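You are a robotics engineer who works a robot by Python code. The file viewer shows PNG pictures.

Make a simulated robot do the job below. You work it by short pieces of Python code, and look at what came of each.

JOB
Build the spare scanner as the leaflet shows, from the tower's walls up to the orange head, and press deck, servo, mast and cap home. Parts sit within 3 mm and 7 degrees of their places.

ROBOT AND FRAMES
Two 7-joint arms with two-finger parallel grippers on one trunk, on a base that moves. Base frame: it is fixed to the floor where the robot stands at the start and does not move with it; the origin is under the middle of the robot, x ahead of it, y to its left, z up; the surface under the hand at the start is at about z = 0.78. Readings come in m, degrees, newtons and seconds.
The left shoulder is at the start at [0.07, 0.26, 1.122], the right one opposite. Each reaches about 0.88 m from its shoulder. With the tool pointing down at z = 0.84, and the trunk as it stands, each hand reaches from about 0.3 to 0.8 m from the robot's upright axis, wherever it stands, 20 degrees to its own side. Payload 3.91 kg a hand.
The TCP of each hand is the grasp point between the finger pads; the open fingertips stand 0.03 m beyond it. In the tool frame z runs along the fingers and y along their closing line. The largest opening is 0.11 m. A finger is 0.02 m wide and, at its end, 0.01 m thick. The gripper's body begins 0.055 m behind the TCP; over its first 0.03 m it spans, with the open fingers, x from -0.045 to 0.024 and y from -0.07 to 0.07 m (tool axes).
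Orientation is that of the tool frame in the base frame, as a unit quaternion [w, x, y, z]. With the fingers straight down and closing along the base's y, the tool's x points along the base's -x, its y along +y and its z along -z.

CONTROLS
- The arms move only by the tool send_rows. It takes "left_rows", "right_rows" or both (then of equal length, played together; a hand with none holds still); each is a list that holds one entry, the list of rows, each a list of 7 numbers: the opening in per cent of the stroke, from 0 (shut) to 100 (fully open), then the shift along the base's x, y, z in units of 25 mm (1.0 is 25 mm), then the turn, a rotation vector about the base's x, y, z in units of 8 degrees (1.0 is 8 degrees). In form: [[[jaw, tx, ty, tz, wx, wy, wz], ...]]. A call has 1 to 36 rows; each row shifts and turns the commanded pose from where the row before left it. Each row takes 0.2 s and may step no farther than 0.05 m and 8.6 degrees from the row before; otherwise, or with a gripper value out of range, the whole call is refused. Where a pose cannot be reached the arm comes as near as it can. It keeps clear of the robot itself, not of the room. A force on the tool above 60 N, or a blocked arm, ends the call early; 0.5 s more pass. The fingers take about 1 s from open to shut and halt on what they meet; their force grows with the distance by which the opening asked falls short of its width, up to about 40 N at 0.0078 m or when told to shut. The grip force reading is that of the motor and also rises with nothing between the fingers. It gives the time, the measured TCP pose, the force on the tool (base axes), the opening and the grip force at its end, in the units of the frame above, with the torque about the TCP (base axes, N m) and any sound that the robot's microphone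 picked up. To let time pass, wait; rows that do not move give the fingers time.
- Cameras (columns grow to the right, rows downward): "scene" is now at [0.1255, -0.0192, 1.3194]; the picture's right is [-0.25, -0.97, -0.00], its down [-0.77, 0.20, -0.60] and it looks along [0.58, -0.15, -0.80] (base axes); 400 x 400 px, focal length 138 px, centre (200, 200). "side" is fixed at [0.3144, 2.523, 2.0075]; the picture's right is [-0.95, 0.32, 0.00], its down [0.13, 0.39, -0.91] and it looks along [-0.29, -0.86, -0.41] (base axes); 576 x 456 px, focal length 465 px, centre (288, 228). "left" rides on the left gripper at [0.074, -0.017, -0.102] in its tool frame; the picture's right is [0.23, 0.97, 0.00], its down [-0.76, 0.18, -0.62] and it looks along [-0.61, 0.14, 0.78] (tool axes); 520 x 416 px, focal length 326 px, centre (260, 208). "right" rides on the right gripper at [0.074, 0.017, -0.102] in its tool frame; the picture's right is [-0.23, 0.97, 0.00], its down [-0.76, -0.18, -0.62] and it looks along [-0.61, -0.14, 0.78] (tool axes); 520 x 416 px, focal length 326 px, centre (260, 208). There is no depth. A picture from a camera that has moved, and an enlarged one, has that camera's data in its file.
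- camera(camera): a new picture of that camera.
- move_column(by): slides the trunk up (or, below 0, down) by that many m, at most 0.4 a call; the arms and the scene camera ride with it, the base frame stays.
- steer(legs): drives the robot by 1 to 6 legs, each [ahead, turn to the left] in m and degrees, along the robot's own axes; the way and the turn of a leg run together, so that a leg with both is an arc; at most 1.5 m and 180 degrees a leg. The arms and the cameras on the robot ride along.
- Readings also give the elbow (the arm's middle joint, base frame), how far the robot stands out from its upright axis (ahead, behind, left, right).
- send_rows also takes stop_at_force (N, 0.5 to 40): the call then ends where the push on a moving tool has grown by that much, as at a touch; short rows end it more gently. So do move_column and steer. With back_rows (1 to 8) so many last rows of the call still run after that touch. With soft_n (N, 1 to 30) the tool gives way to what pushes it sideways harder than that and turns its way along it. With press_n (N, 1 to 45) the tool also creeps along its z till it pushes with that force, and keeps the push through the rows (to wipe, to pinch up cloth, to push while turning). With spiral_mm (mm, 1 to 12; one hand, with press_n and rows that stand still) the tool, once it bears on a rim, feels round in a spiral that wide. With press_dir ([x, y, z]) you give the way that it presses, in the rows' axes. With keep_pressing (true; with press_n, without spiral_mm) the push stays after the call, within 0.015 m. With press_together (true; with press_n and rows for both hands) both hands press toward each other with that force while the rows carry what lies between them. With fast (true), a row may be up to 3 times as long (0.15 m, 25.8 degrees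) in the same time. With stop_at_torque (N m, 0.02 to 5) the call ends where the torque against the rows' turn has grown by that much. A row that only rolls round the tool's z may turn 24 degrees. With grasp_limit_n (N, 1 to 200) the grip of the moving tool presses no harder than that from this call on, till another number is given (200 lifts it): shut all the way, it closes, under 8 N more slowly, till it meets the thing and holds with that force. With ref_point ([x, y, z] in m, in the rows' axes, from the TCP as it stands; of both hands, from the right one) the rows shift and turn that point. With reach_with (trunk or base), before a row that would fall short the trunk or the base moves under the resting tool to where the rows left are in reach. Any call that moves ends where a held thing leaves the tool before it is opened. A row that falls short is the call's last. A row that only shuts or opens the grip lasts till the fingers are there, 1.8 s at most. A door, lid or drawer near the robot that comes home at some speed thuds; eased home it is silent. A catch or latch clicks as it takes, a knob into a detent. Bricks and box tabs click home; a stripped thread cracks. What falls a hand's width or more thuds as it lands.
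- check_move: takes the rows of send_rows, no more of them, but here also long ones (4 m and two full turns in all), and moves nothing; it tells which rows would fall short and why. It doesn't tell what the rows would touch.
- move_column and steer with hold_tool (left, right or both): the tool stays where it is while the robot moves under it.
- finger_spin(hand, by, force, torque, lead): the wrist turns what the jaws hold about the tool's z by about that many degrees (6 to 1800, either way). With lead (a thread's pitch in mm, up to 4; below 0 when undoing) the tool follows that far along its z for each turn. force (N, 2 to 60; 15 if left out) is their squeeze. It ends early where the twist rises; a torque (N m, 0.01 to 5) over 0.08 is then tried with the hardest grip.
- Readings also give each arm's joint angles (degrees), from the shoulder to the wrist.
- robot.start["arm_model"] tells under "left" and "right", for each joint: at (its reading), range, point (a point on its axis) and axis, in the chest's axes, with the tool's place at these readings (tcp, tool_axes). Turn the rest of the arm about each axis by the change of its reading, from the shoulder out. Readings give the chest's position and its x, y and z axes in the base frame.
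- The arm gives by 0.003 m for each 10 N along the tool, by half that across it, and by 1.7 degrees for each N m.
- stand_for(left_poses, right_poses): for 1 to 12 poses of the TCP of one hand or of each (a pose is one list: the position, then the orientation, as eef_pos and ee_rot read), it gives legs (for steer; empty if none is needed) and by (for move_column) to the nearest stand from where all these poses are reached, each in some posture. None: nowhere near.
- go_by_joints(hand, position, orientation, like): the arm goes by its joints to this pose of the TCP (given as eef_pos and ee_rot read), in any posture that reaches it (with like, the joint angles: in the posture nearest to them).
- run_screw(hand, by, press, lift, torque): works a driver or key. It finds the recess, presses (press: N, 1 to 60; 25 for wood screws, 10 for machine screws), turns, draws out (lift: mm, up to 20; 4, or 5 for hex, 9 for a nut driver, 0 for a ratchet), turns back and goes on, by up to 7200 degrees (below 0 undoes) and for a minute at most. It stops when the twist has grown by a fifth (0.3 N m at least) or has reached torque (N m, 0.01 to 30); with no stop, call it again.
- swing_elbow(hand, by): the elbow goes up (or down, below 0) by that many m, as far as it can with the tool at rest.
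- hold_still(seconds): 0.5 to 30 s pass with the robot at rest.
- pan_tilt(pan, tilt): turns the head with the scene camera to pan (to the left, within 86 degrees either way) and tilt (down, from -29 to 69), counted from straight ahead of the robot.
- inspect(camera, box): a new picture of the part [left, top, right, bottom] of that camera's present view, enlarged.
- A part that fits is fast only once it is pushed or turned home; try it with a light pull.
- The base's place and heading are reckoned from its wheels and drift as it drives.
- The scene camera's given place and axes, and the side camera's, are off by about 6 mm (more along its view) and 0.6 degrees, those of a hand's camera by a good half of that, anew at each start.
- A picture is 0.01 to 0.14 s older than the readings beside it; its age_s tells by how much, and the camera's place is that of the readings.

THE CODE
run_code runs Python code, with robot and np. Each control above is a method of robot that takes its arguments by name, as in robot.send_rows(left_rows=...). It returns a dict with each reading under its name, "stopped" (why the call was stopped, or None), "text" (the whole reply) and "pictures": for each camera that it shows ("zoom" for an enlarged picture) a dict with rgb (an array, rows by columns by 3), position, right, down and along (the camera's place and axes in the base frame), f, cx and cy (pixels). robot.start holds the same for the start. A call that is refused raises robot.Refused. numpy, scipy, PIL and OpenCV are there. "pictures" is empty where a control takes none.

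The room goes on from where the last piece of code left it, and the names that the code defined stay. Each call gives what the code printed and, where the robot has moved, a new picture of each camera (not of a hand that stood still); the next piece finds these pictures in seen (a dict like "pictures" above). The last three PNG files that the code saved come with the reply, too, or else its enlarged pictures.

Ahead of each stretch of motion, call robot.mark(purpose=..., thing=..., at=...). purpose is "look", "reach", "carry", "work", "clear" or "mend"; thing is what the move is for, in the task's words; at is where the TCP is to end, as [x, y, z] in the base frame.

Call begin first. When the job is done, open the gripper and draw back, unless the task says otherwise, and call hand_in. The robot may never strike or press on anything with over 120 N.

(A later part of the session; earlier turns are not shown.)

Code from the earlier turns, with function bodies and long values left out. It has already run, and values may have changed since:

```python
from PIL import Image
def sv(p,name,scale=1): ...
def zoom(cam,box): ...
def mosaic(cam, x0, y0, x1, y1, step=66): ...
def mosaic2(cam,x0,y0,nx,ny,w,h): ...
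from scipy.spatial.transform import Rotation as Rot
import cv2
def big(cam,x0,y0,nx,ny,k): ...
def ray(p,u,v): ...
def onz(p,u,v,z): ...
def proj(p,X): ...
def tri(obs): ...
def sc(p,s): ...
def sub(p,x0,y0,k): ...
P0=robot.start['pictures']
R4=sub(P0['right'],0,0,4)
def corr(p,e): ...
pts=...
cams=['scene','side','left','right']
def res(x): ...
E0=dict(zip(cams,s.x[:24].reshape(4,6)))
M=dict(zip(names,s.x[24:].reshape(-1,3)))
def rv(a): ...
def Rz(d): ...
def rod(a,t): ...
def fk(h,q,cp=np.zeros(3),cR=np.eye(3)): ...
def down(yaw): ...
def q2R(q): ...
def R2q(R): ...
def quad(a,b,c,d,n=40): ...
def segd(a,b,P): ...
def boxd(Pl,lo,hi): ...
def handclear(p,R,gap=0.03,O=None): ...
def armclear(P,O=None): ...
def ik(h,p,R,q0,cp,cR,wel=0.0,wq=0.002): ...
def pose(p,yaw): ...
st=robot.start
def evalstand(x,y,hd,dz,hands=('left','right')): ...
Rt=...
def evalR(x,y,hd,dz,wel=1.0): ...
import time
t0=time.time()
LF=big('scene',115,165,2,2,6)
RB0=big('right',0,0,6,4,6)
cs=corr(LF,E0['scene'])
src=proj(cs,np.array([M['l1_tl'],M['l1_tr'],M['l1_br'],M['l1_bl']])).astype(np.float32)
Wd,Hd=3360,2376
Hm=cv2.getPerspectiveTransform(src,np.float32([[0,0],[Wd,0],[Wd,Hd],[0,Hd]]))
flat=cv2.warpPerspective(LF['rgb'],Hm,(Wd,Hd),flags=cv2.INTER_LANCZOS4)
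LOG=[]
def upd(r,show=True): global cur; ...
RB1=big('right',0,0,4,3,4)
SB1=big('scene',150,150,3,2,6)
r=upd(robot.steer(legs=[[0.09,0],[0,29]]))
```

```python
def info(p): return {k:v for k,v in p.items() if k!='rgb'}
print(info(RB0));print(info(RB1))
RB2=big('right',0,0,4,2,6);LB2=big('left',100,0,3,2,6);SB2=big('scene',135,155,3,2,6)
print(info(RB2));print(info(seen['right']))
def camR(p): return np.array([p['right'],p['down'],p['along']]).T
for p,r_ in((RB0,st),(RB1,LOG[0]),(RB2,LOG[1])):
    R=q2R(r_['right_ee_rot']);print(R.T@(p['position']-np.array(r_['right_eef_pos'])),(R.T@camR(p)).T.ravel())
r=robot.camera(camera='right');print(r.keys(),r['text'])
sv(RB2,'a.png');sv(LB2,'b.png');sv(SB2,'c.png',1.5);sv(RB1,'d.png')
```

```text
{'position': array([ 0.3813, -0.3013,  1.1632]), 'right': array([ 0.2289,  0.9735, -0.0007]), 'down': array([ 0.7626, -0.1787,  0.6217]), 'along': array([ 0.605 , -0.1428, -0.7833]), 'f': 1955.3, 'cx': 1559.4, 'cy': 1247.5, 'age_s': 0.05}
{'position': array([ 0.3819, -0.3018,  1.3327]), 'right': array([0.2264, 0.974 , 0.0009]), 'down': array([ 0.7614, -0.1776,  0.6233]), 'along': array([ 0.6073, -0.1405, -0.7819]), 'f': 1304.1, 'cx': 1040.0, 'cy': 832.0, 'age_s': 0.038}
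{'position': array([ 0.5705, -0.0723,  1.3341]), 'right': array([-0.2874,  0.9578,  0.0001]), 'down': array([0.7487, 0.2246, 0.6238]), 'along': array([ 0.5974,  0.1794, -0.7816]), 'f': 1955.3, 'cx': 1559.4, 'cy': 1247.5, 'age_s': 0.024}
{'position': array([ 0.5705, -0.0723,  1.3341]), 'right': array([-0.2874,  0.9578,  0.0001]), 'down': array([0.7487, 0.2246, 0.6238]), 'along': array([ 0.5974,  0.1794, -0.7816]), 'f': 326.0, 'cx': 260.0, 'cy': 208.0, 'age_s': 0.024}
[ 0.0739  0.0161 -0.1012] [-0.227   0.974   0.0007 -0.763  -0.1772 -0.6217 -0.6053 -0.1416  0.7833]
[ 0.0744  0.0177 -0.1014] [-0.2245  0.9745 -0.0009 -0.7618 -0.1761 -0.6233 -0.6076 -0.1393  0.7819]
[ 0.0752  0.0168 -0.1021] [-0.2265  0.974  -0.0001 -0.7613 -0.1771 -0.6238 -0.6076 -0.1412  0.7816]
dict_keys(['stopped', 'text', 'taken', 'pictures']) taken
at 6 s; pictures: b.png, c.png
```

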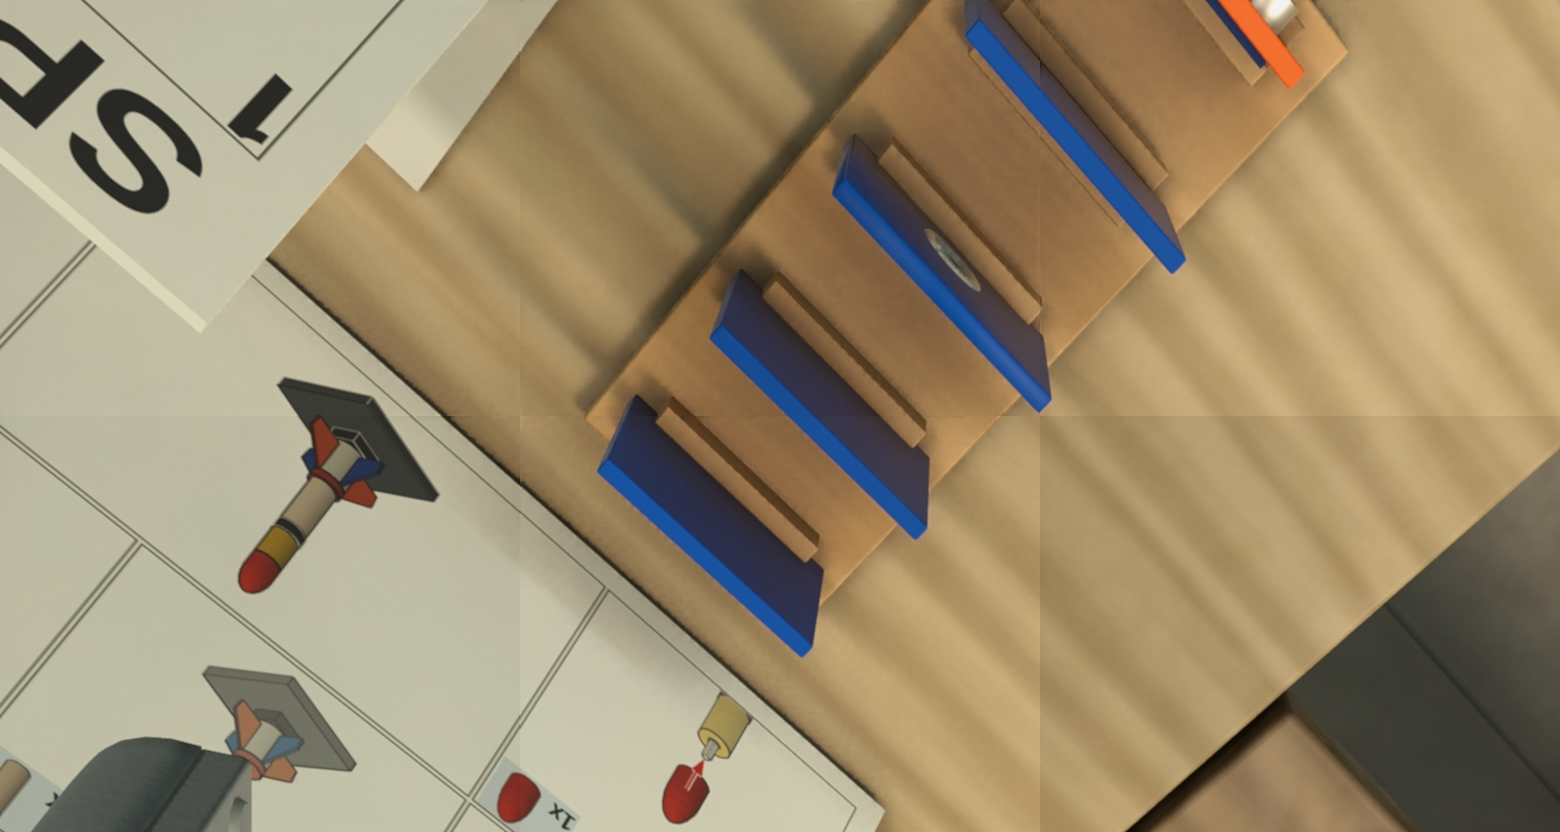

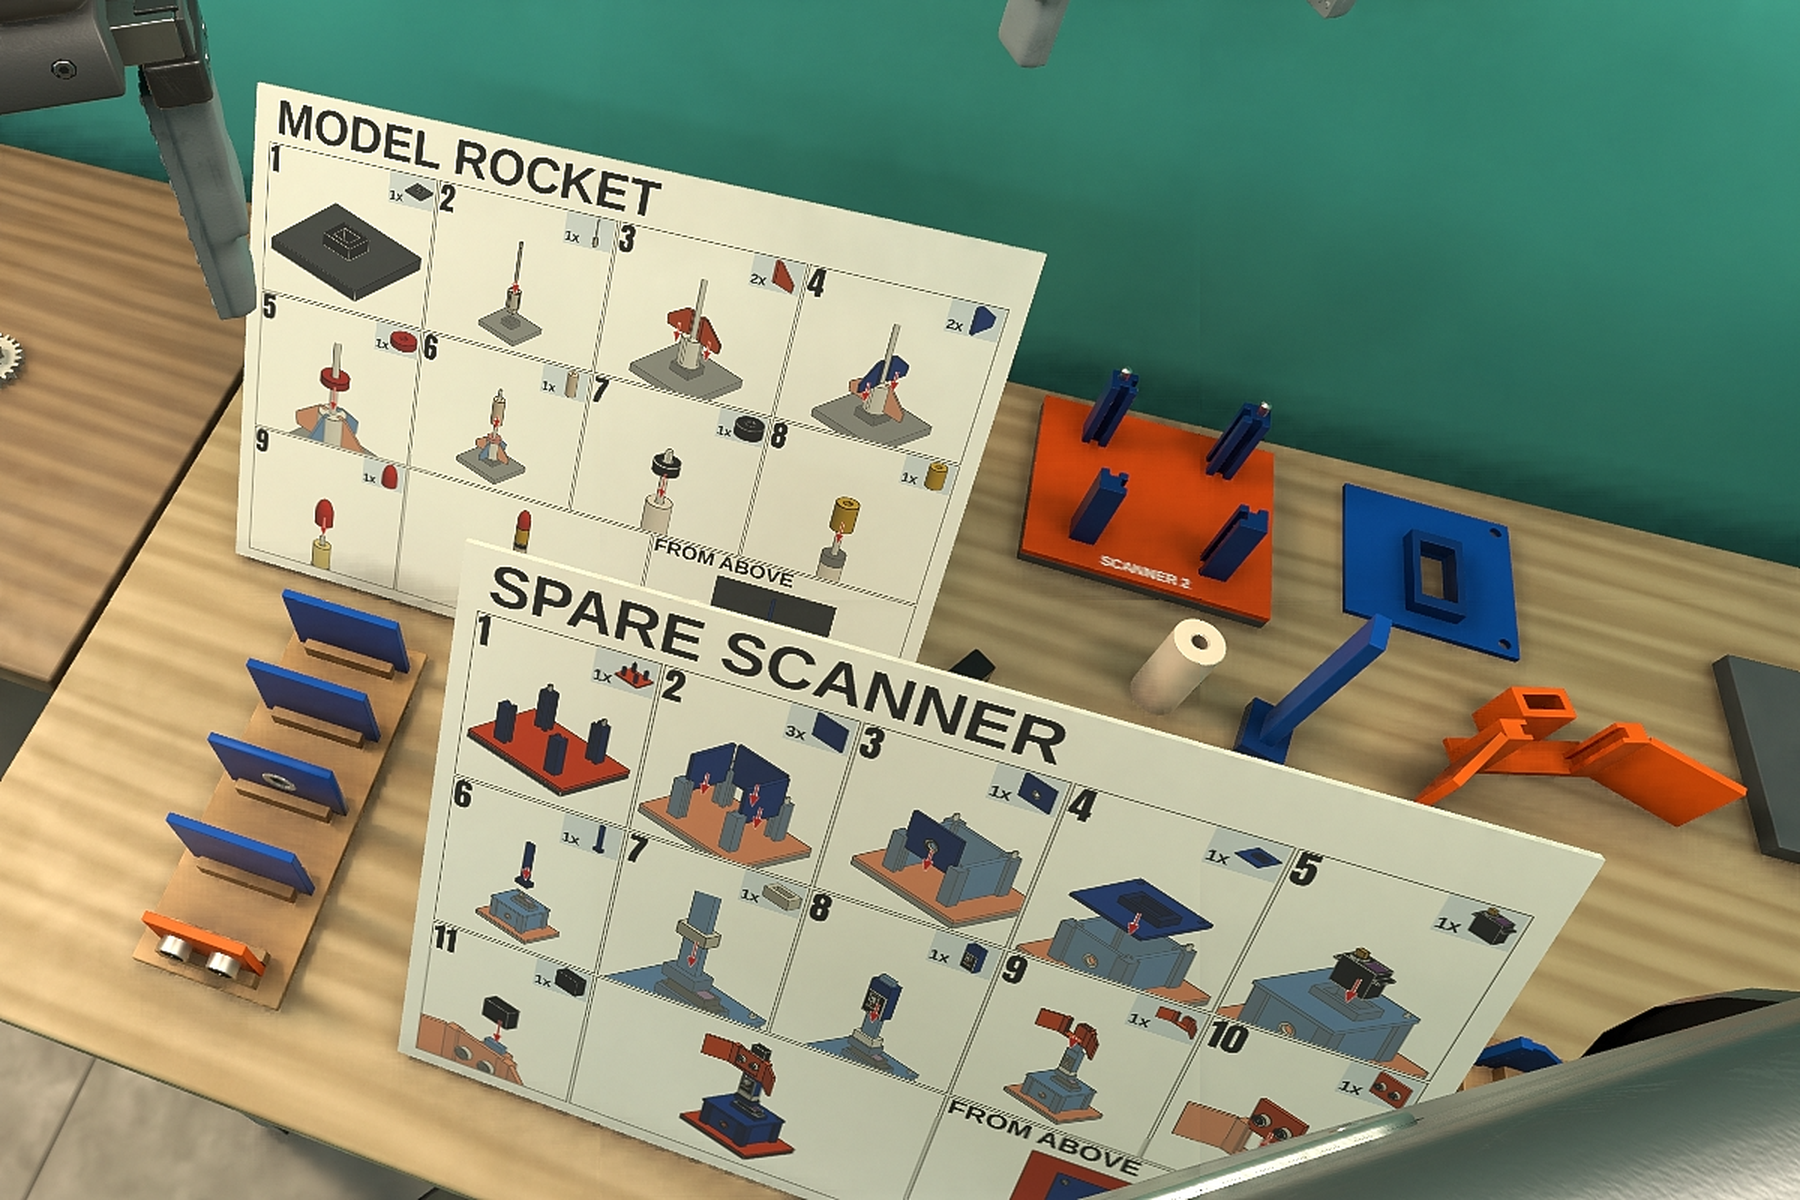

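View /workdir/runs/start0/a.png

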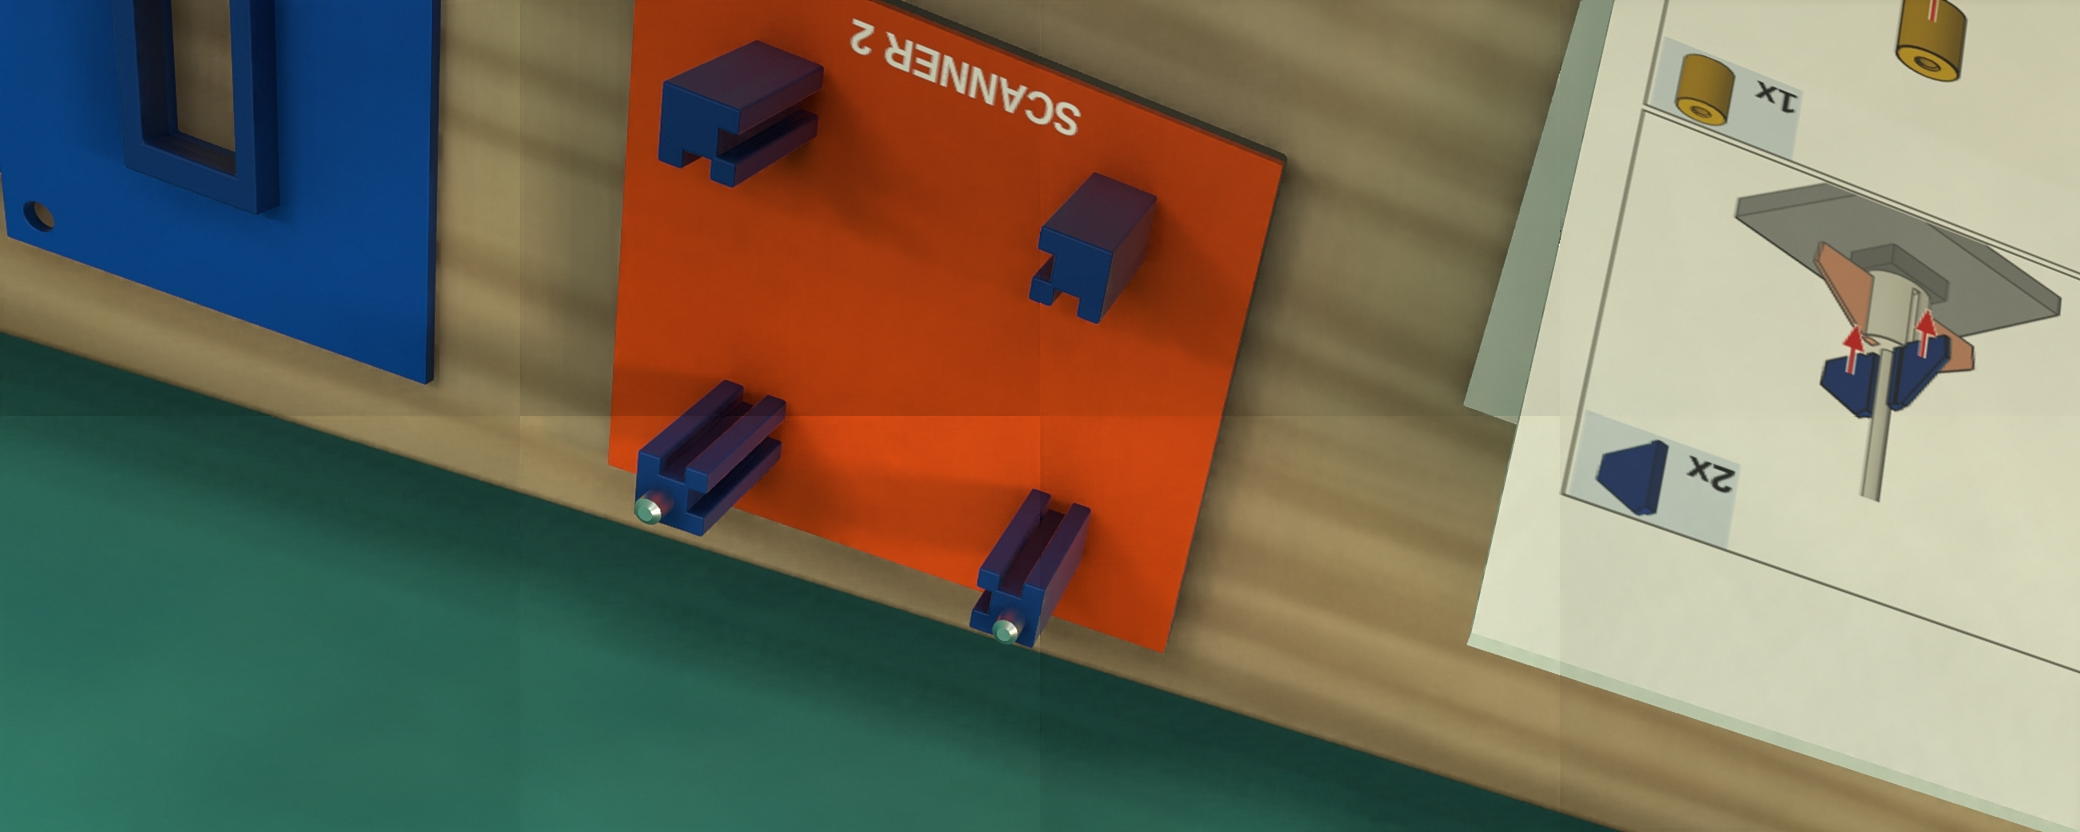

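View /workdir/runs/start0/d.png

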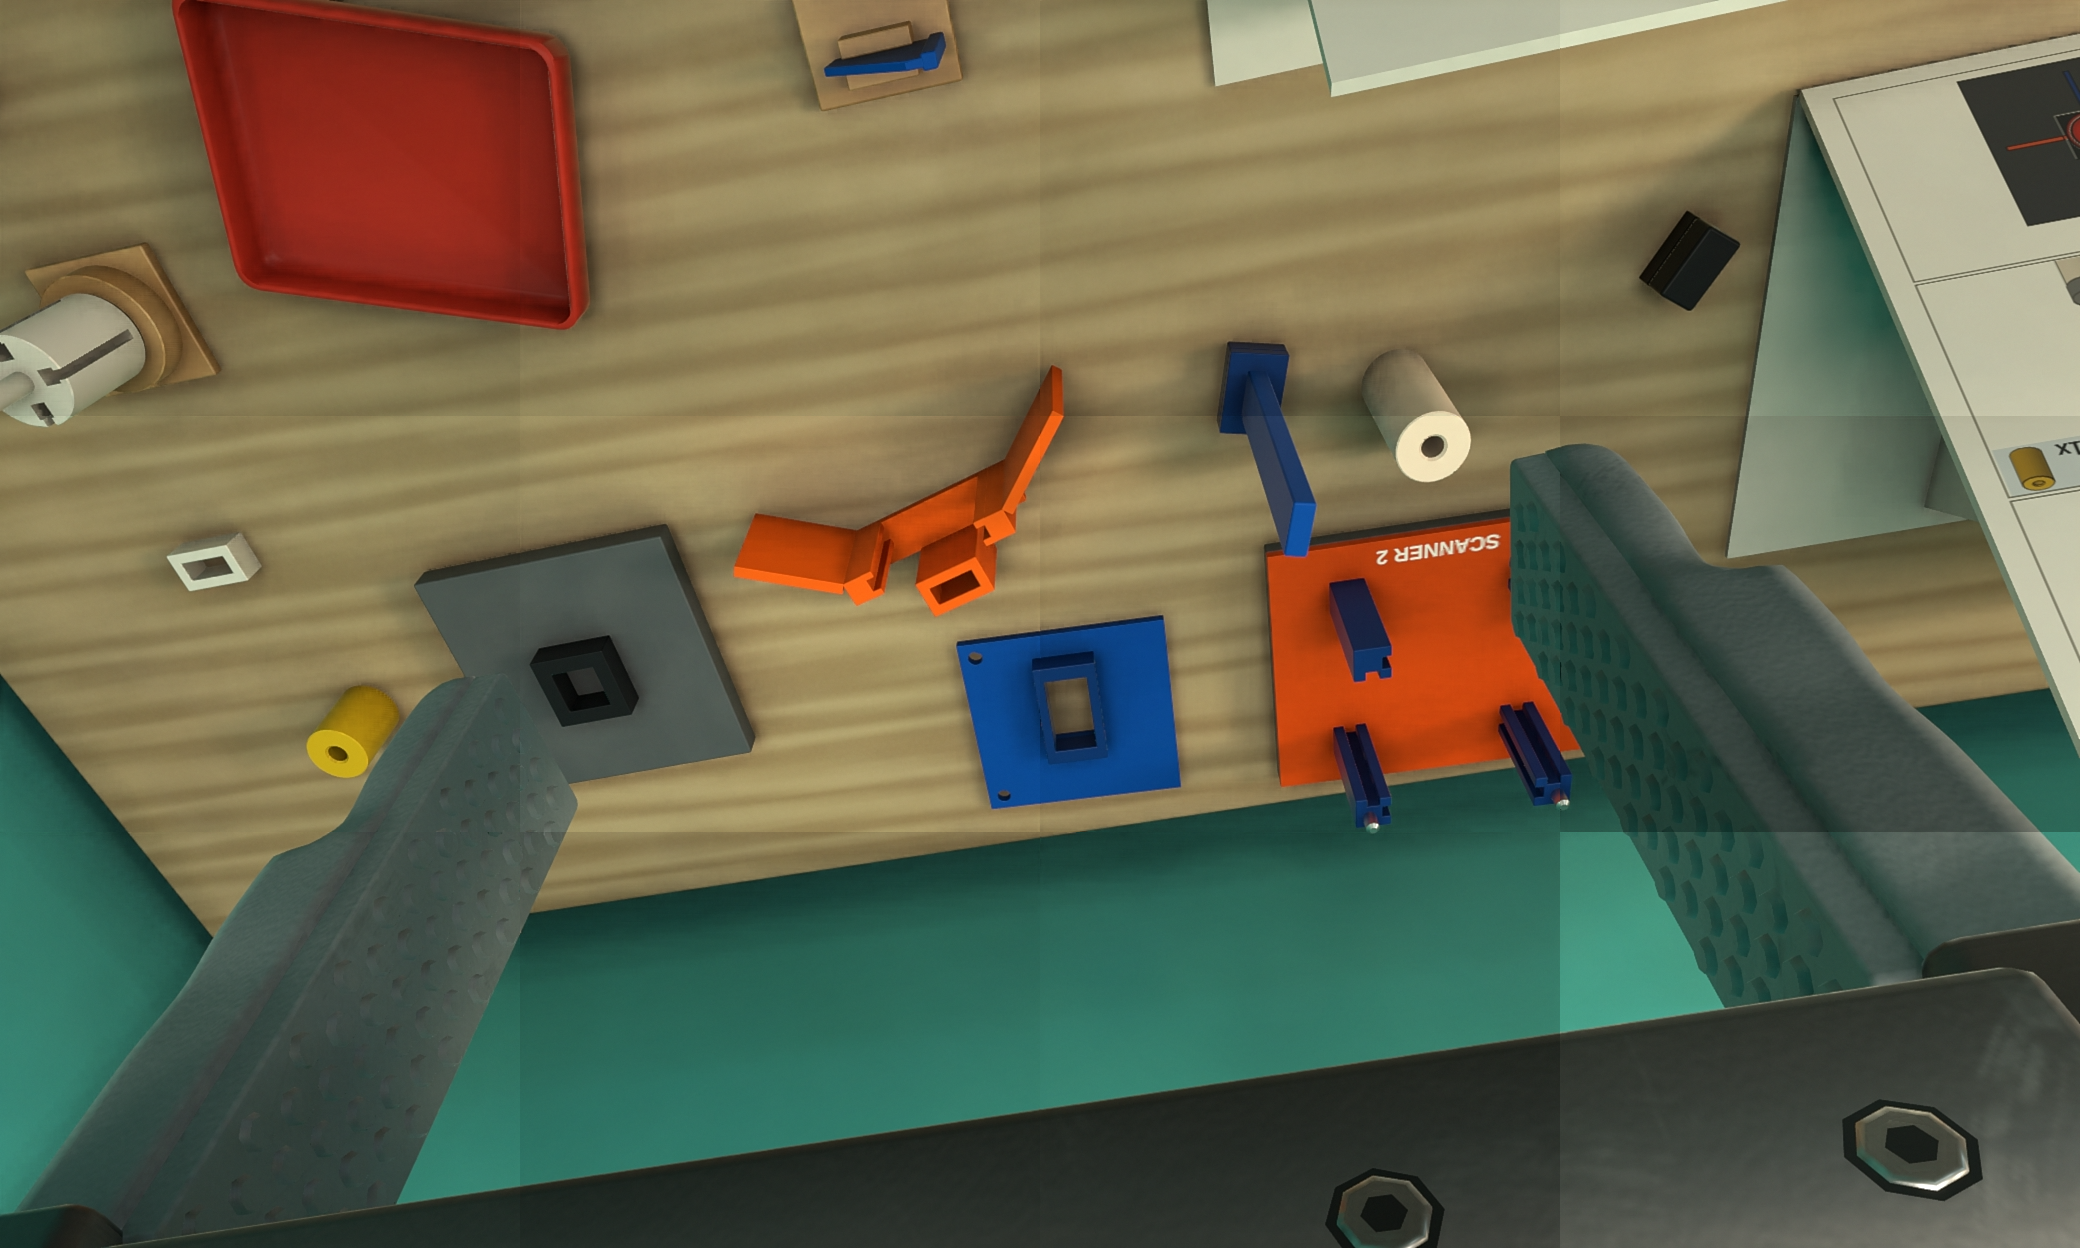

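```python
def rv(a):
    t=np.sqrt(a[0]**2+a[1]**2+a[2]**2)
    return np.eye(3) if t<1e-12 else rod(np.asarray(a)/t,t)
PAR={};PRI={};FAC={};VW={}
def par(n,mean,sig,reset=False):
    mean=np.array(mean,float);sig=np.ones(len(mean))*np.array(sig,float)
    if reset or n not in PAR:PAR[n]=mean.copy()
    PRI[n]=(mean,sig)
D=np.pi/180
par('scene',np.zeros(6),[.005,.005,.008]+[.5*D]*3);par('side',np.zeros(6),[.005,.005,.008]+[.5*D]*3)
par('left',np.zeros(6),[.003,.003,.004]+[.3*D]*3);par('right',np.zeros(6),[.003,.003,.004]+[.3*D]*3)
par('drift',np.zeros(3),[.004,.004,.7*D])
a_=np.radians(13.06);tl=np.arctan2(.6229,.7823)
MT=np.array([.0742,.0171,-.1018]);al=np.array([-np.sin(tl)*np.cos(a_),-np.sin(tl)*np.sin(a_),np.cos(tl)]);ri=np.array([-np.sin(a_),np.cos(a_),0])
MR=np.array([ri,np.cross(al,ri),al]).T
def orth(R):
    u,_,v=np.linalg.svd(R);return u@v
def view(n,cam,p,rd=None,old=False):
    pos=np.array(p['position']);R=orth(camR(p));v=dict(cam=cam,old=old,pic=p)
    if cam=='right':
        Rt=R@MR.T;pt=pos-Rt@MT
        if rd is not None:
            Rt=orth(Rt+q2R(rd['right_ee_rot']));pt=((pos-Rt@MT)+np.array(rd['right_eef_pos']))/2
        v.update(p=pt,R=Rt,rd=rd);par('v_'+n,np.zeros(6),[.0004]*3+[.08*D]*3,True)
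    else:
        v.update(p=pos,R=R);par('v_'+n,np.zeros(6),[.0006]*3+[.1*D]*3,True)
    VW[n]=v
def toolpose(n,P=PAR):
    v=VW[n];e=P['v_'+n];p=v['p']+e[:3];R=rv(e[3:])@v['R']
    if v['old']:
        d=P['drift'];Q=Rz(d[2]/D);p=Q@p+[d[0],d[1],0];R=Q@R
    return p,R
def campose(n,P=PAR):
    v=VW[n];p,R=toolpose(n,P)
    if v['cam']=='right':p=p+R@MT;R=R@MR
    e=P[v['cam']];return p+R@e[:3],R@rv(e[3:])
def K(p):return (p['f'],p['cx'],p['cy'])
def vcam(n,k=None):
    p,R=campose(n);k=K(VW[n]['pic']) if k is None else k
    return dict(position=p,right=R[:,0],down=R[:,1],along=R[:,2],f=k[0],cx=k[1],cy=k[2])
def pj(n,k,X,P):
    p,R=campose(n,P);c=(X-p)@R;return k[0]*c[...,:2]/c[...,2:]+k[1:]
def obs(n,pt,u,v,k=None,sig=2.):
    k=K(VW[n]['pic']) if k is None else k
    if 'p_'+pt not in PAR:par('p_'+pt,M[pt] if pt in M else onz(vcam(n,k),u,v,.83),1.)
    FAC[(n,pt)]=(lambda P:(pj(n,k,P['p_'+pt],P)-[u,v])/sig,['p_'+pt,'v_'+n,VW[n]['cam']]+(['drift'] if VW[n]['old'] else []))
def solve(it=5,rep=3.):
    global COV,IDX
    IDX={};i=0
    for n in PAR:IDX[n]=slice(i,i+len(PAR[n]));i+=len(PAR[n])
    for _ in range(it):
        H=np.zeros((i,i));g=np.zeros(i)
        for n,(m,s_) in PRI.items():
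            H[IDX[n],IDX[n]]+=np.diag(1/s_**2);g[IDX[n]]+=(PAR[n]-m)/s_**2
        for key,(f,ns) in FAC.items():
            r0=np.ravel(f(PAR));J=[];ix=[]
            for n in ns:
                for j in range(len(PAR[n])):
                    o=PAR[n][j];PAR[n][j]=o+1e-6;J.append((np.ravel(f(PAR))-r0)/1e-6);PAR[n][j]=o;ix.append(IDX[n].start+j)
            J=np.array(J).T;w=1/np.maximum(1,np.abs(r0)/1.5)
            H[np.ix_(ix,ix)]+=J.T@(J*w[:,None]);g[ix]+=J.T@(r0*w)
        dx=-np.linalg.solve(H,g)
        for n in PAR:PAR[n]+=dx[IDX[n]]
        if np.abs(dx).max()<2e-5:break
    COV=np.linalg.inv(H)
    for key,(f,ns) in FAC.items():
        r0=np.ravel(f(PAR))
        if np.abs(r0).max()>rep and len(r0)<60:print('  resid',key,r0.round(1))
    e=PAR['right'];print('right mount mm',(e[:3]*1e3).round(2),'deg',(e[3:]/D).round(2),'sd',(sd('right')*np.r_[[1e3]*3,[1/D]*3]).round(2))
def sd(n):return np.sqrt(np.diag(COV)[IDX[n]])
view('s0','scene',P0['scene'],old=True);view('d0','side',P0['side'],old=True);view('l0','left',P0['left'],old=True);view('r0','right',RB0,st,old=True)
view('r1','right',RB1,LOG[0],old=True);view('s1','scene',SB1,old=True)
view('r2','right',RB2,LOG[1]);view('l2','left',LB2);view('s2','scene',SB2)
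for n,os_ in pts.items():
    if n.startswith('tip'):continue
    for c,p,u,v in os_:obs({'scene':'s0','side':'d0','left':'l0','right':'r0'}[c],n,u,v,K(p),3)
for n,(u,v) in dict(baseFR=(1331,783),dk_fr=(934,877),dk_br=(980,1052),dk_bl=(1213,1029),dk_fl=(1196,848)).items():obs('r0',n,u,v,K(R4))
for n,(u,v) in dict(l1_tr=(1335,81),mast=(1299,529),pinR=(1372,827),pinL=(1563,803),postFR=(1372,665),spacer=(207,568),headsock=(955,585),wing=(735,571),yellow=(338,753),deckhole=(1004,795),baseBR=(1282,786),baseFR=(1268,558),dk_fr=(958,646),dk_br=(992,808),dk_bl=(1180,786),dk_fl=(1164,620),l2_br=(1801,90),T_fin=(961,79),cyl=(1433,446)).items():obs('r1',n,u,v)
for n,(u,v) in dict(l1_tr=(795,407),l2_tr=(268,137),pinR=(524,213),pinL=(409,229),spacer=(1254,364),headsock=(795,350),wing=(935,354),yellow=(1171,259),deckhole=(731,250),baseBR=(555,255),baseBL=(366,279),baseFR=(596,381),baseFL=(388,409),dk_fr=(777,334),dk_br=(738,242),dk_bl=(617,256),sleeve=(1195,745),T_corner=(1239,148),cyl=(541,414),l1_br=(789,913)).items():obs('s1',n,u,v,K(sc(SB1,1.5)))
for n,(u,v) in dict(pinR=(646,513),pinL=(1004,633),baseBR=(609,464),baseBL=(1164,652),baseFL=(1282,167),deckhole=(38,216),dk_br=(8,236),dk_bl=(426,383),l2_tr=(1472,632)).items():obs('r2',n,u,v)
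for n,(u,v) in dict(l1_tr=(1604,859),l1_tl=(467,542),l1_bl=(398,1051),l2_tr=(1047,255),l2_tl=(258,84),l2_bl=(236,553),pinR=(1265,406),pinL=(1127,372),baseBR=(1274,453),baseBL=(1046,394),baseFR=(1271,614),baseFL=(1022,549),dk_fr=(1520,657),dk_br=(1509,526),dk_bl=(1345,484),dk_fl=(1344,609),headsock=(1543,702),wing=(1745,792),cyl=(1200,642),mast=(1380,634),w1=(168,818),w2=(209,738),w3=(248,663),w4=(284,594),w1r=(296,856),w2r=(332,774),w3r=(367,697),w4r=(399,626),sensl=(144,917),sensr=(245,949)).items():obs('s2',n,u,v,K(sc(SB2,1.5)))
for n,(u,v) in dict(l1_tl=(208,322),l2_bl=(884,811),w1=(1179,266),w2=(1046,405),w3=(921,532),w4=(807,649),w1r=(972,31),w2r=(840,186),w3r=(717,331),w4r=(604,463),sensl=(1298,80)).items():obs('l2',n,u,v)
# fingertip inner corners in the tool frame
par('tip',[.008,.03],[.002,.0007])
def tobs(key,k,fn,uv,ns,sig=2.):
    def f(P):
        e=P['right'];p=MT+MR@e[:3];R=MR@rv(e[3:]);c=(np.asarray(fn(P))-p)@R
        return (k[0]*c[...,:2]/c[...,2:]+k[1:]-np.array(uv))/sig
    FAC[key]=(f,['right']+ns)
def tips(g):return lambda P:[[P['tip'][0],-g/2,P['tip'][1]],[-P['tip'][0],-g/2,P['tip'][1]],[P['tip'][0],g/2,P['tip'][1]],[-P['tip'][0],g/2,P['tip'][1]]]
tobs('tips0',K(R4),tips(.1101),[(503,673),(578,803),(1511,459),(1512,635)],['tip'],4)
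solve(8)
print(PAR['drift']*[1e3,1e3,1/D],PAR['tip'],FAC['tips0'][0](PAR))
for c in cams:print(c,PAR[c][:3]*1e3,PAR[c][3:]/D)
for n in PAR:
    if n.startswith('p_'):M[n[2:]]=PAR[n].copy();print(n,PAR[n],(sd(n)*1e3).round(1))
```

```text
right mount mm [ 4.41 -2.64  5.8 ] deg [-0.16  0.03 -0.18] sd [0.45 0.57 0.77 0.13 0.14 0.11]
[-0.4057 -0.4821  0.4497] [0.0099 0.0296] [[-0.0112 -0.5491]
 [ 0.5644  1.0456]
 [-0.113   0.5485]
 [-0.2047 -1.2299]]
scene [-4.4637 -3.9582 12.393 ] [-0.3023 -0.0713 -0.1613]
side [ 0.1097  0.4115 -4.3567] [-0.355   0.0004 -0.195 ]
left [-1.6788 -4.2318 -1.7365] [0.0329 0.0759 0.0478]
right [ 4.4115 -2.6432  5.8013] [-0.158   0.0294 -0.1803]
p_l1_tr [ 0.4414 -0.2505  1.0427] [1.  1.  1.4]
p_l1_tl [0.4545 0.169  1.043 ] [1.3 1.2 1.6]
p_l1_bl [0.3033 0.1736 0.7858] [1.7 1.6 2.5]
p_l1_br [ 0.2907 -0.245   0.7849] [1.7 2.1 3.5]
p_l2_tl [0.6944 0.3716 1.044 ] [1.8 1.7 1.7]
p_l2_tr [ 0.6807 -0.0481  1.0434] [0.9 0.6 1.6]
p_l2_bl [0.544  0.3764 0.7849] [1.9 1.7 2.2]
p_mast [ 0.5966 -0.2525  0.9171] [1.3 1.1 1.8]
p_pinR [ 0.7793 -0.2287  0.8619] [1.4 1.2 2. ]
p_pinL [ 0.7838 -0.1448  0.862 ] [1.4 1.1 1.9]
p_postFR [ 0.6982 -0.222   0.8531] [2.4 1.3 2.8]
p_spacer [ 0.5735 -0.724   0.7917] [2.4 3.7 3.6]
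p_sleeve [ 0.3099 -0.4773  0.8399] [2.  3.6 3.9]
p_headsock [ 0.6422 -0.3905  0.8177] [1.7 1.6 2.5]
p_wing [ 0.6094 -0.4771  0.8298] [2.1 2.1 3.1]
p_yellow [ 0.6649 -0.7023  0.8165] [2.5 3.5 3.1]
p_T_corner [ 0.8051 -0.8791  0.7742] [3.5 5.5 3.9]
p_deckhole [ 0.7827 -0.4035  0.7829] [1.7 1.8 2.4]
p_baseBR [ 0.7994 -0.2621  0.794 ] [1.6 1.4 2.2]
p_baseBL [ 0.8081 -0.1131  0.7937] [1.5 1.2 2. ]
p_w1 [0.3652 0.3157 0.8427] [1.6 1.7 2.8]
p_w2 [0.4103 0.3146 0.8426] [1.7 1.6 2.6]
p_w3 [0.4553 0.3129 0.8429] [1.7 1.6 2.7]
p_w2r [0.4085 0.244  0.8424] [1.5 1.4 2.1]
p_w3r [0.4535 0.2427 0.8428] [1.6 1.4 2.1]
p_T_fin [ 0.4613 -0.3423  0.781 ] [1.5 1.5 3.4]
p_baseFR [ 0.6717 -0.255   0.7926] [1.9 1.3 2.6]
p_dk_fr [ 0.691  -0.4043  0.783 ] [2.4 1.8 3.3]
p_dk_br [ 0.7899 -0.4116  0.7829] [1.7 1.8 2.3]
p_dk_bl [ 0.7967 -0.3126  0.7828] [1.6 1.5 2.2]
p_dk_fl [ 0.6992 -0.3055  0.7813] [2.2 1.4 3. ]
p_l2_br [ 0.5293 -0.0458  0.7901] [234.4 410.3 881.3]
p_cyl [ 0.6093 -0.1926  0.8477] [1.6 1.2 2.5]
p_baseFL [ 0.6789 -0.1055  0.7941] [1.5 1.  3. ]
p_w4 [0.4997 0.3112 0.8438] [3.  2.4 7.3]
p_w1r [0.3641 0.2451 0.844 ] [1.6 1.6 5.1]
p_w4r [0.4983 0.2412 0.8425] [2.7 1.6 6.2]
p_sensl [0.3197 0.3097 0.8298] [1.6 2.1 5.5]
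p_sensr [0.3193 0.2542 0.8316] [146.5 293.1 944.8]
at 6 s; pictures: none, as the robot has not moved
```

```python
from scipy.interpolate import PchipInterpolator
M['l2_br']=M['l2_bl']+M['l2_tr']-M['l2_tl']
OB=np.vstack([quad(M['l1_tl'],M['l1_tr'],M['l1_bl'],M['l1_br'],60),quad(M['l2_tl'],M['l2_tr'],M['l2_bl'],M['l2_br'],60)])
def yawof(R): return np.degrees(np.arctan2(-R[0,1],R[1,1]))
p_,R_=toolpose('r2')
CMD={'right':dict(p=p_.copy(),R=down(yawof(R_)),jaw=100.),'left':dict(p=np.array(cur['left_eef_pos']),R=down(29.8),jaw=100.)}
print(CMD)
def plan(h,wps,n=None,vmax=.04,wmax=8.0,ease=True,smooth=.03):
    """wps: list of (p,R or None,gap or None); rounded polyline with eased speed"""
    c=CMD[h];ps=[c['p']];Rs=[c['R']];js=[c['jaw']]
    for p,R,g in wps:
        ps.append(np.array(p,float));Rs.append(Rs[-1] if R is None else R);js.append(js[-1] if g is None else g/.11*100)
    S=[];
    for i in range(len(wps)):
        w=Rot.from_matrix(Rs[i+1]@Rs[i].T).as_rotvec()
        L=max(np.linalg.norm(ps[i+1]-ps[i])/vmax,np.linalg.norm(w)/D/wmax,1e-3);m=max(4,int(L*20))
        for t in np.arange(m)/m:S.append((ps[i]+(ps[i+1]-ps[i])*t,i+t,L/m))
    S.append((ps[-1],len(wps),0))
    Pp=np.array([s_[0] for s_ in S]);U=np.array([s_[1] for s_ in S]);T=np.r_[0,np.cumsum([s_[2] for s_ in S])[:-1]]
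    k=int(smooth/vmax*20)
    if len(wps)>1 and k>0:
        Q=Pp.copy()
        for i in range(len(Pp)):
            kk=min(k,i,len(Pp)-1-i);Q[i]=Pp[i-kk:i+kk+1].mean(0)
        Pp=Q
    if n is None:n=int(np.ceil(T[-1]+(2 if ease else 0)))
    v=np.ones(n)
    if ease and n>=3:
        v=np.minimum(1,np.minimum((np.arange(n)+1)/2.5,(n-np.arange(n))/3.2))
    tt=np.cumsum(v)/v.sum()*T[-1];out=[]
    for t in tt:
        u=np.interp(t,T,U);i=min(int(u),len(wps)-1);f=u-i
        R=rv(Rot.from_matrix(Rs[i+1]@Rs[i].T).as_rotvec()*f)@Rs[i]
        out.append((np.array([np.interp(t,T,Pp[:,a]) for a in range(3)]),R,js[i]+(js[i+1]-js[i])*f))
    return out
def torows(h,tr):
    p,R=CMD[h]['p'],CMD[h]['R'];rows=[]
    for p1,R1,j in tr:
        rows.append([float(np.clip(j,0,100))]+list(map(float,(p1-p)/.025))+list(map(float,Rot.from_matrix(R1@R.T).as_rotvec()/D/8)));p,R=p1,R1
    return [rows]
HELD=None
def clear(tr,O=None):
    O=OB if O is None else O;o={}
    full=[(CMD['right']['p'],CMD['right']['R'],CMD['right']['jaw'])]+list(tr)
    for a,b in zip(full[:-1],full[1:]):
        for f in(.33,.66,1):
            p=a[0]+(b[0]-a[0])*f;R=b[1] if f>.5 else a[1]
            c=handclear(p,R,b[2]*.0011,O)
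            if HELD is not None:c['held']=boxd((O-p)@R,*HELD)
            for k_,v in c.items():
                if k_ not in o or v<o[k_][0]:o[k_]=(round(float(v),3),p.round(2).tolist())
    return o
def chk(tr):
    print(len(tr),'rows',clear(tr));print(robot.check_move(right_rows=torows('right',tr))['text'])
def run(tr,left=None,**kw):
    a=dict(right_rows=torows('right',tr))
    if left is not None:a['left_rows']=torows('left',left)
    r=robot.send_rows(**a,**kw)
    CMD['right']=dict(p=tr[-1][0].copy(),R=tr[-1][1].copy(),jaw=tr[-1][2])
    if left is not None:CMD['left']=dict(p=left[-1][0].copy(),R=left[-1][1].copy(),jaw=left[-1][2])
    upd(r)
    print('  meas-cmd mm',((np.array(r['right_eef_pos'])-CMD['right']['p'])*1e3).round(1),'deg',(Rot.from_matrix(q2R(r['right_ee_rot'])@CMD['right']['R'].T).as_rotvec()/D).round(2))
    if r['stopped']:
        CMD['right']['p']=np.array(r['right_eef_pos']);CMD['right']['R']=q2R(r['right_ee_rot']);print('  STOPPED, command reset')
    return r
trR=plan('right',[([.60,.08,1.21],down(55),.07),([.505,.275,1.12],down(85),.03),([.499,.278,1.02],down(88.5),.026)],n=16)
trL=plan('left',[([.34,.44,1.26],down(55),None),([.22,.58,1.25],down(80),None)],n=11);trL+= [trL[-1]]*5
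chk(trR);print(robot.check_move(right_rows=torows('right',trR),left_rows=torows('left',trL)))
```

```text
{'right': {'p': array([ 0.6438, -0.0499,  1.2322]), 'R': array([[-0.8681, -0.4963,  0.    ],
       [-0.4963,  0.8681,  0.    ],
       [ 0.    ,  0.    , -1.    ]]), 'jaw': 100.0}, 'left': {'p': array([0.3793, 0.2573, 1.2616]), 'R': array([[-0.8678, -0.497 ,  0.    ],
       [-0.497 ,  0.8678,  0.    ],
       [ 0.    ,  0.    , -1.    ]]), 'jaw': 100.0}}
16 rows {'fing': (0.095, [0.53, 0.22, 1.14]), 'body': (0.09, [0.5, 0.28, 1.02]), 'cam': (0.063, [0.5, 0.28, 1.02])}
right hand would fall short: row 13 (row 13: the arm would meet the other arm; short by 0.01 m and 0.0 degrees; another posture of the arm reaches the last pose; with reach_with the robot looks for a place from which the rows are in reach)
{'stopped': None, 'text': 'every row is in reach', 'every row is in reach': '', 'pictures': {}}
at 6 s; pictures: scene, side
```

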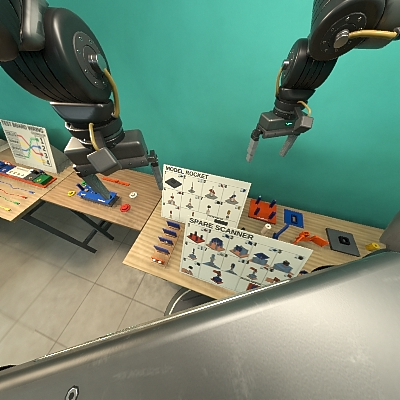

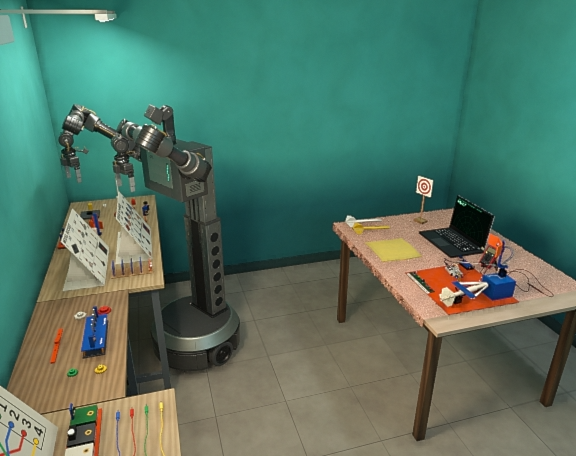

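```python
robot.mark(purpose='reach',thing="tower's wall",at=[.499,.278,1.02])
r=run(trR,trL);print(r['left_eef_pos'],r['left_joint angles'])
def full(cam='right',k=5,nx=5,ny=4,x0=0,y0=0):return big(cam,x0,y0,nx,ny,k)
def snap(n,**kw):
    p=full(**kw);view(n,'right',p,cur);return p
def crop(p,x0,y0,x1,y1,s=1.):
    q=dict(p);im=Image.fromarray(p['rgb']).crop((x0,y0,x1,y1))
    if s!=1:im=im.resize((int(round((x1-x0)*s)),int(round((y1-y0)*s))),Image.LANCZOS)
    q['rgb']=np.array(im);q['f']=p['f']*s;q['cx']=(p['cx']-x0)*s;q['cy']=(p['cy']-y0)*s;return q
p3=snap('r3');print(info(p3));c3=crop(p3,500,0,2300,1300);sv(c3,'a.png')
```

```text
t 9.5 stop None p [0.5003, 0.2796, 1.0189] q [-0.001, -0.697, 0.717, -0.001] F [-0.1, 0.4, 0.0] T [-0.01, 0.01, 0.0] gap 0.0267 0.0 J [108.9, -10.4, -121.4, 87.4, -56.0, 20.3, 130.1] elb [0.5377, 0.0663, 1.3941] chest [0.0914, 0.0001, 1.2902] clr 0.118
   left joints allow a turn about the tool's z of [0.0, -340.0]
   right joints allow a turn about the tool's z of [50.0, -140.0]
  meas-cmd mm [ 1.3  1.6 -1.1] deg [-0.16  0.   -0.12]
[0.223, 0.5801, 1.2509] [158.0, 53.0, -141.0, 116.1, -83.8, 35.3, -172.4]
{'position': array([0.4813, 0.2048, 1.123 ]), 'right': array([-0.9668,  0.2554, -0.0022]), 'down': array([0.1993, 0.7597, 0.6189]), 'along': array([ 0.1598,  0.5979, -0.7855]), 'f': 1630.1, 'cx': 1300.0, 'cy': 1040.0, 'age_s': 0.037}
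at 9 s; pictures: scene, right, left, side, a.png
```

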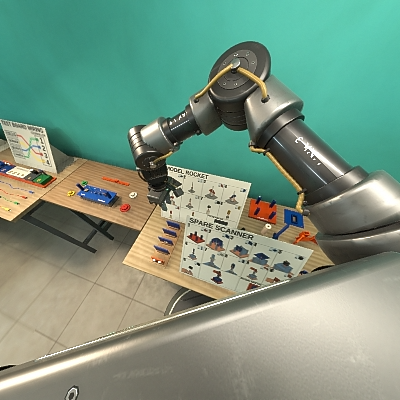

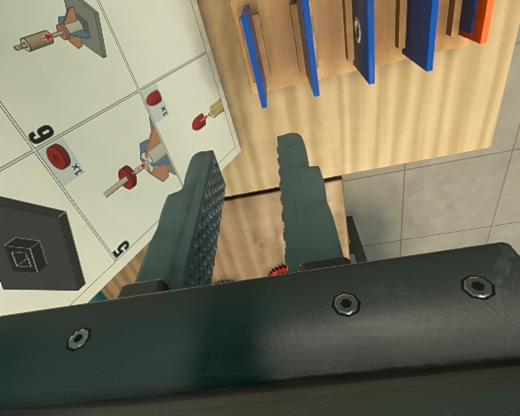

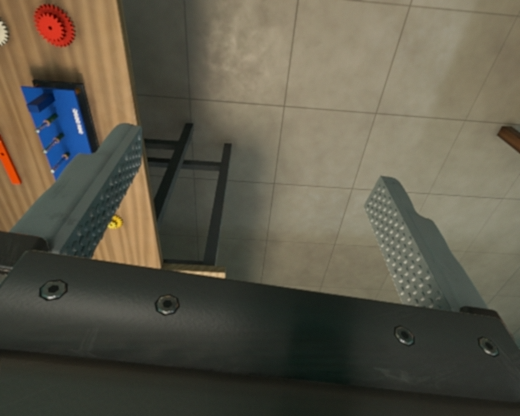

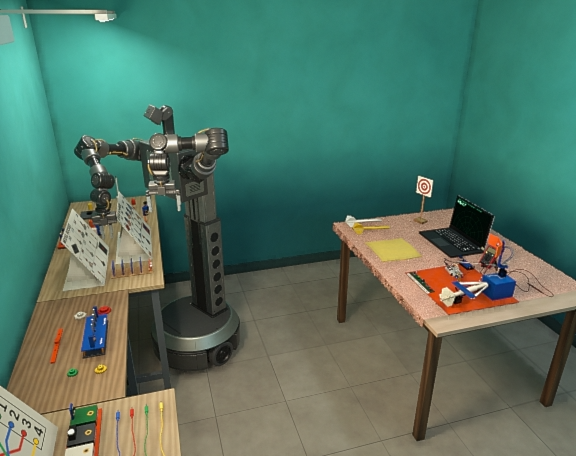

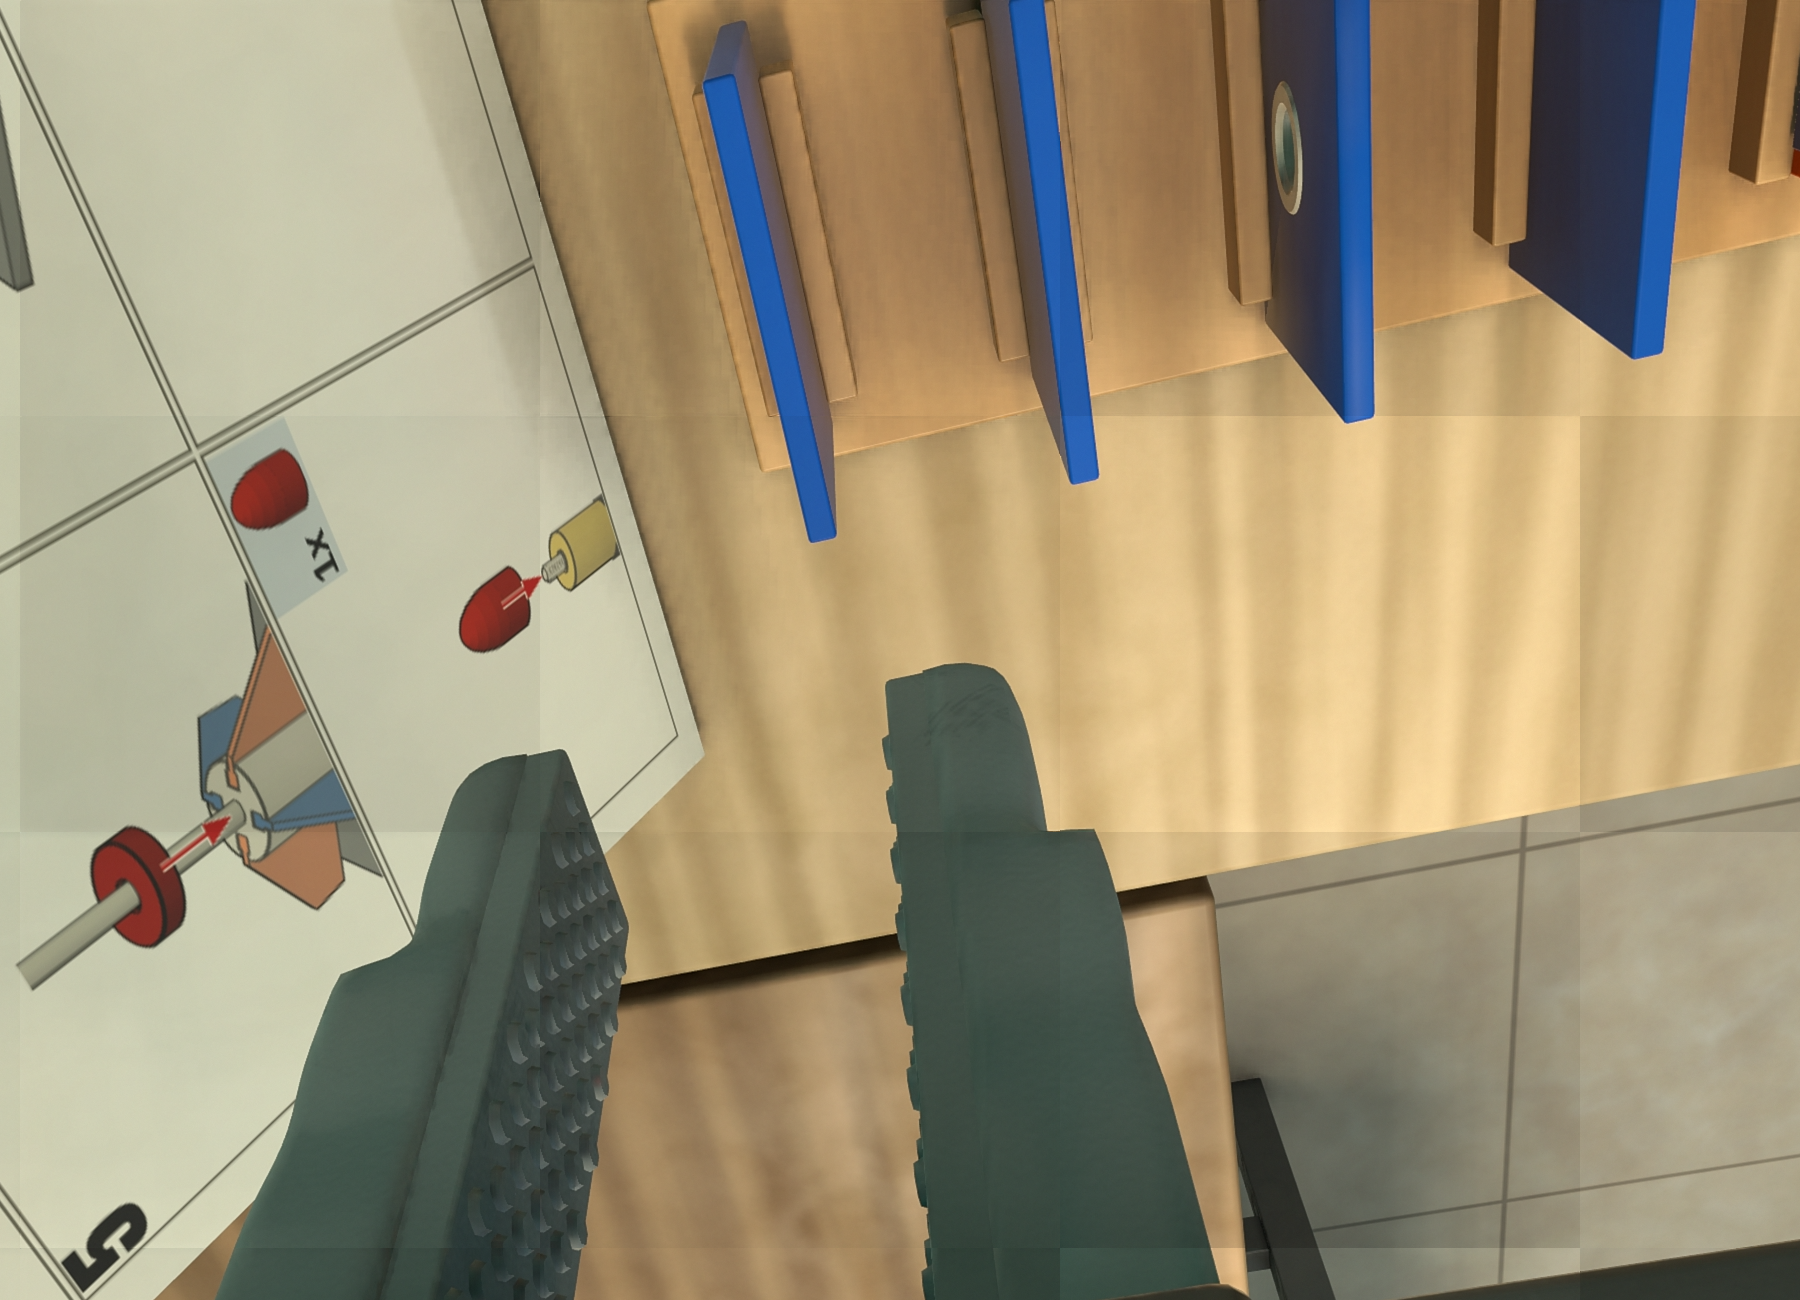

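```python
k3=K(c3)
for n,(u,v) in dict(w4r=(719,78),w4=(823,540),w3=(1085,481),w2=(1360,420),w1=(1648,356),l2_bl=(704,756)).items():
    print(n,pj('r3',k3,M[n],PAR),(u,v));obs('r3',n,u,v,k3)
par('g3',[.0267],.0002)
tobs('tips3',k3,lambda P:tips(P['g3'][0])(P)[:3],[(565,749),(630,925),(885,680)],['tip','g3'],4)
solve()
print(PAR['tip'],FAC['tips0'][0](PAR),FAC['tips3'][0](PAR))
def pr(*ns):
    for n in ns:M[n]=PAR['p_'+n].copy();print(n,M[n],(sd('p_'+n)*1e3).round(1))
pr('w4','w4r','w3','w3r','w2','w2r','w1','w1r','l1_tl','pinR','pinL')
print(toolpose('r3'),VW['r3']['p'],CMD['right'])
```

```text
w4r [722.592  72.031] (719, 78)
w4 [829.3978 532.6806] (823, 540)
w3 [1089.2802  475.4529] (1085, 481)
w2 [1363.8248  416.2903] (1360, 420)
w1 [1652.3203  351.1066] (1648, 356)
l2_bl [706.8626 753.4323] (704, 756)
right mount mm [ 4.55 -2.58  6.21] deg [-0.17  0.03 -0.15] sd [0.38 0.53 0.75 0.11 0.13 0.1 ]
[0.0097 0.0297] [[-0.4677 -0.4067]
 [-0.2026  0.5278]
 [-0.1216  0.4646]
 [-0.1998 -2.092 ]] [[ 1.2863 -0.5871]
 [ 1.1118  0.617 ]
 [-1.7975  0.6214]]
w4 [0.501  0.3127 0.8426] [0.7 1.1 2.8]
w4r [0.4989 0.242  0.8427] [0.7 0.7 3. ]
w3 [0.456  0.3139 0.8426] [0.6 0.9 1.9]
w3r [0.4541 0.2436 0.8425] [0.9 0.8 1.9]
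w2 [0.4108 0.3154 0.8426] [0.7 0.8 1.7]
w2r [0.4092 0.2449 0.8422] [0.8 0.8 1.9]
w1 [0.3658 0.3166 0.8427] [0.8 0.8 1.6]
w1r [0.3647 0.246  0.8437] [0.9 1.  4.9]
l1_tl [0.455  0.1698 1.0429] [0.9 0.8 1.4]
pinR [ 0.7797 -0.2284  0.8615] [1.3 1.2 1.9]
pinL [ 0.7842 -0.1444  0.8617] [1.3 1.  1.8]
(array([0.5004, 0.2788, 1.0199]), array([[-0.0293, -0.9996,  0.0003],
       [-0.9996,  0.0293, -0.0042],
       [ 0.0042, -0.0005, -1.    ]])) [0.5005 0.2788 1.0199] {'p': array([0.499, 0.278, 1.02 ]), 'R': array([[-0.0262, -0.9997,  0.    ],
       [-0.9997,  0.0262,  0.    ],
       [ 0.    ,  0.    , -1.    ]]), 'jaw': np.float64(23.636363636363637)}
at 9 s; pictures: none, as the robot has not moved
```

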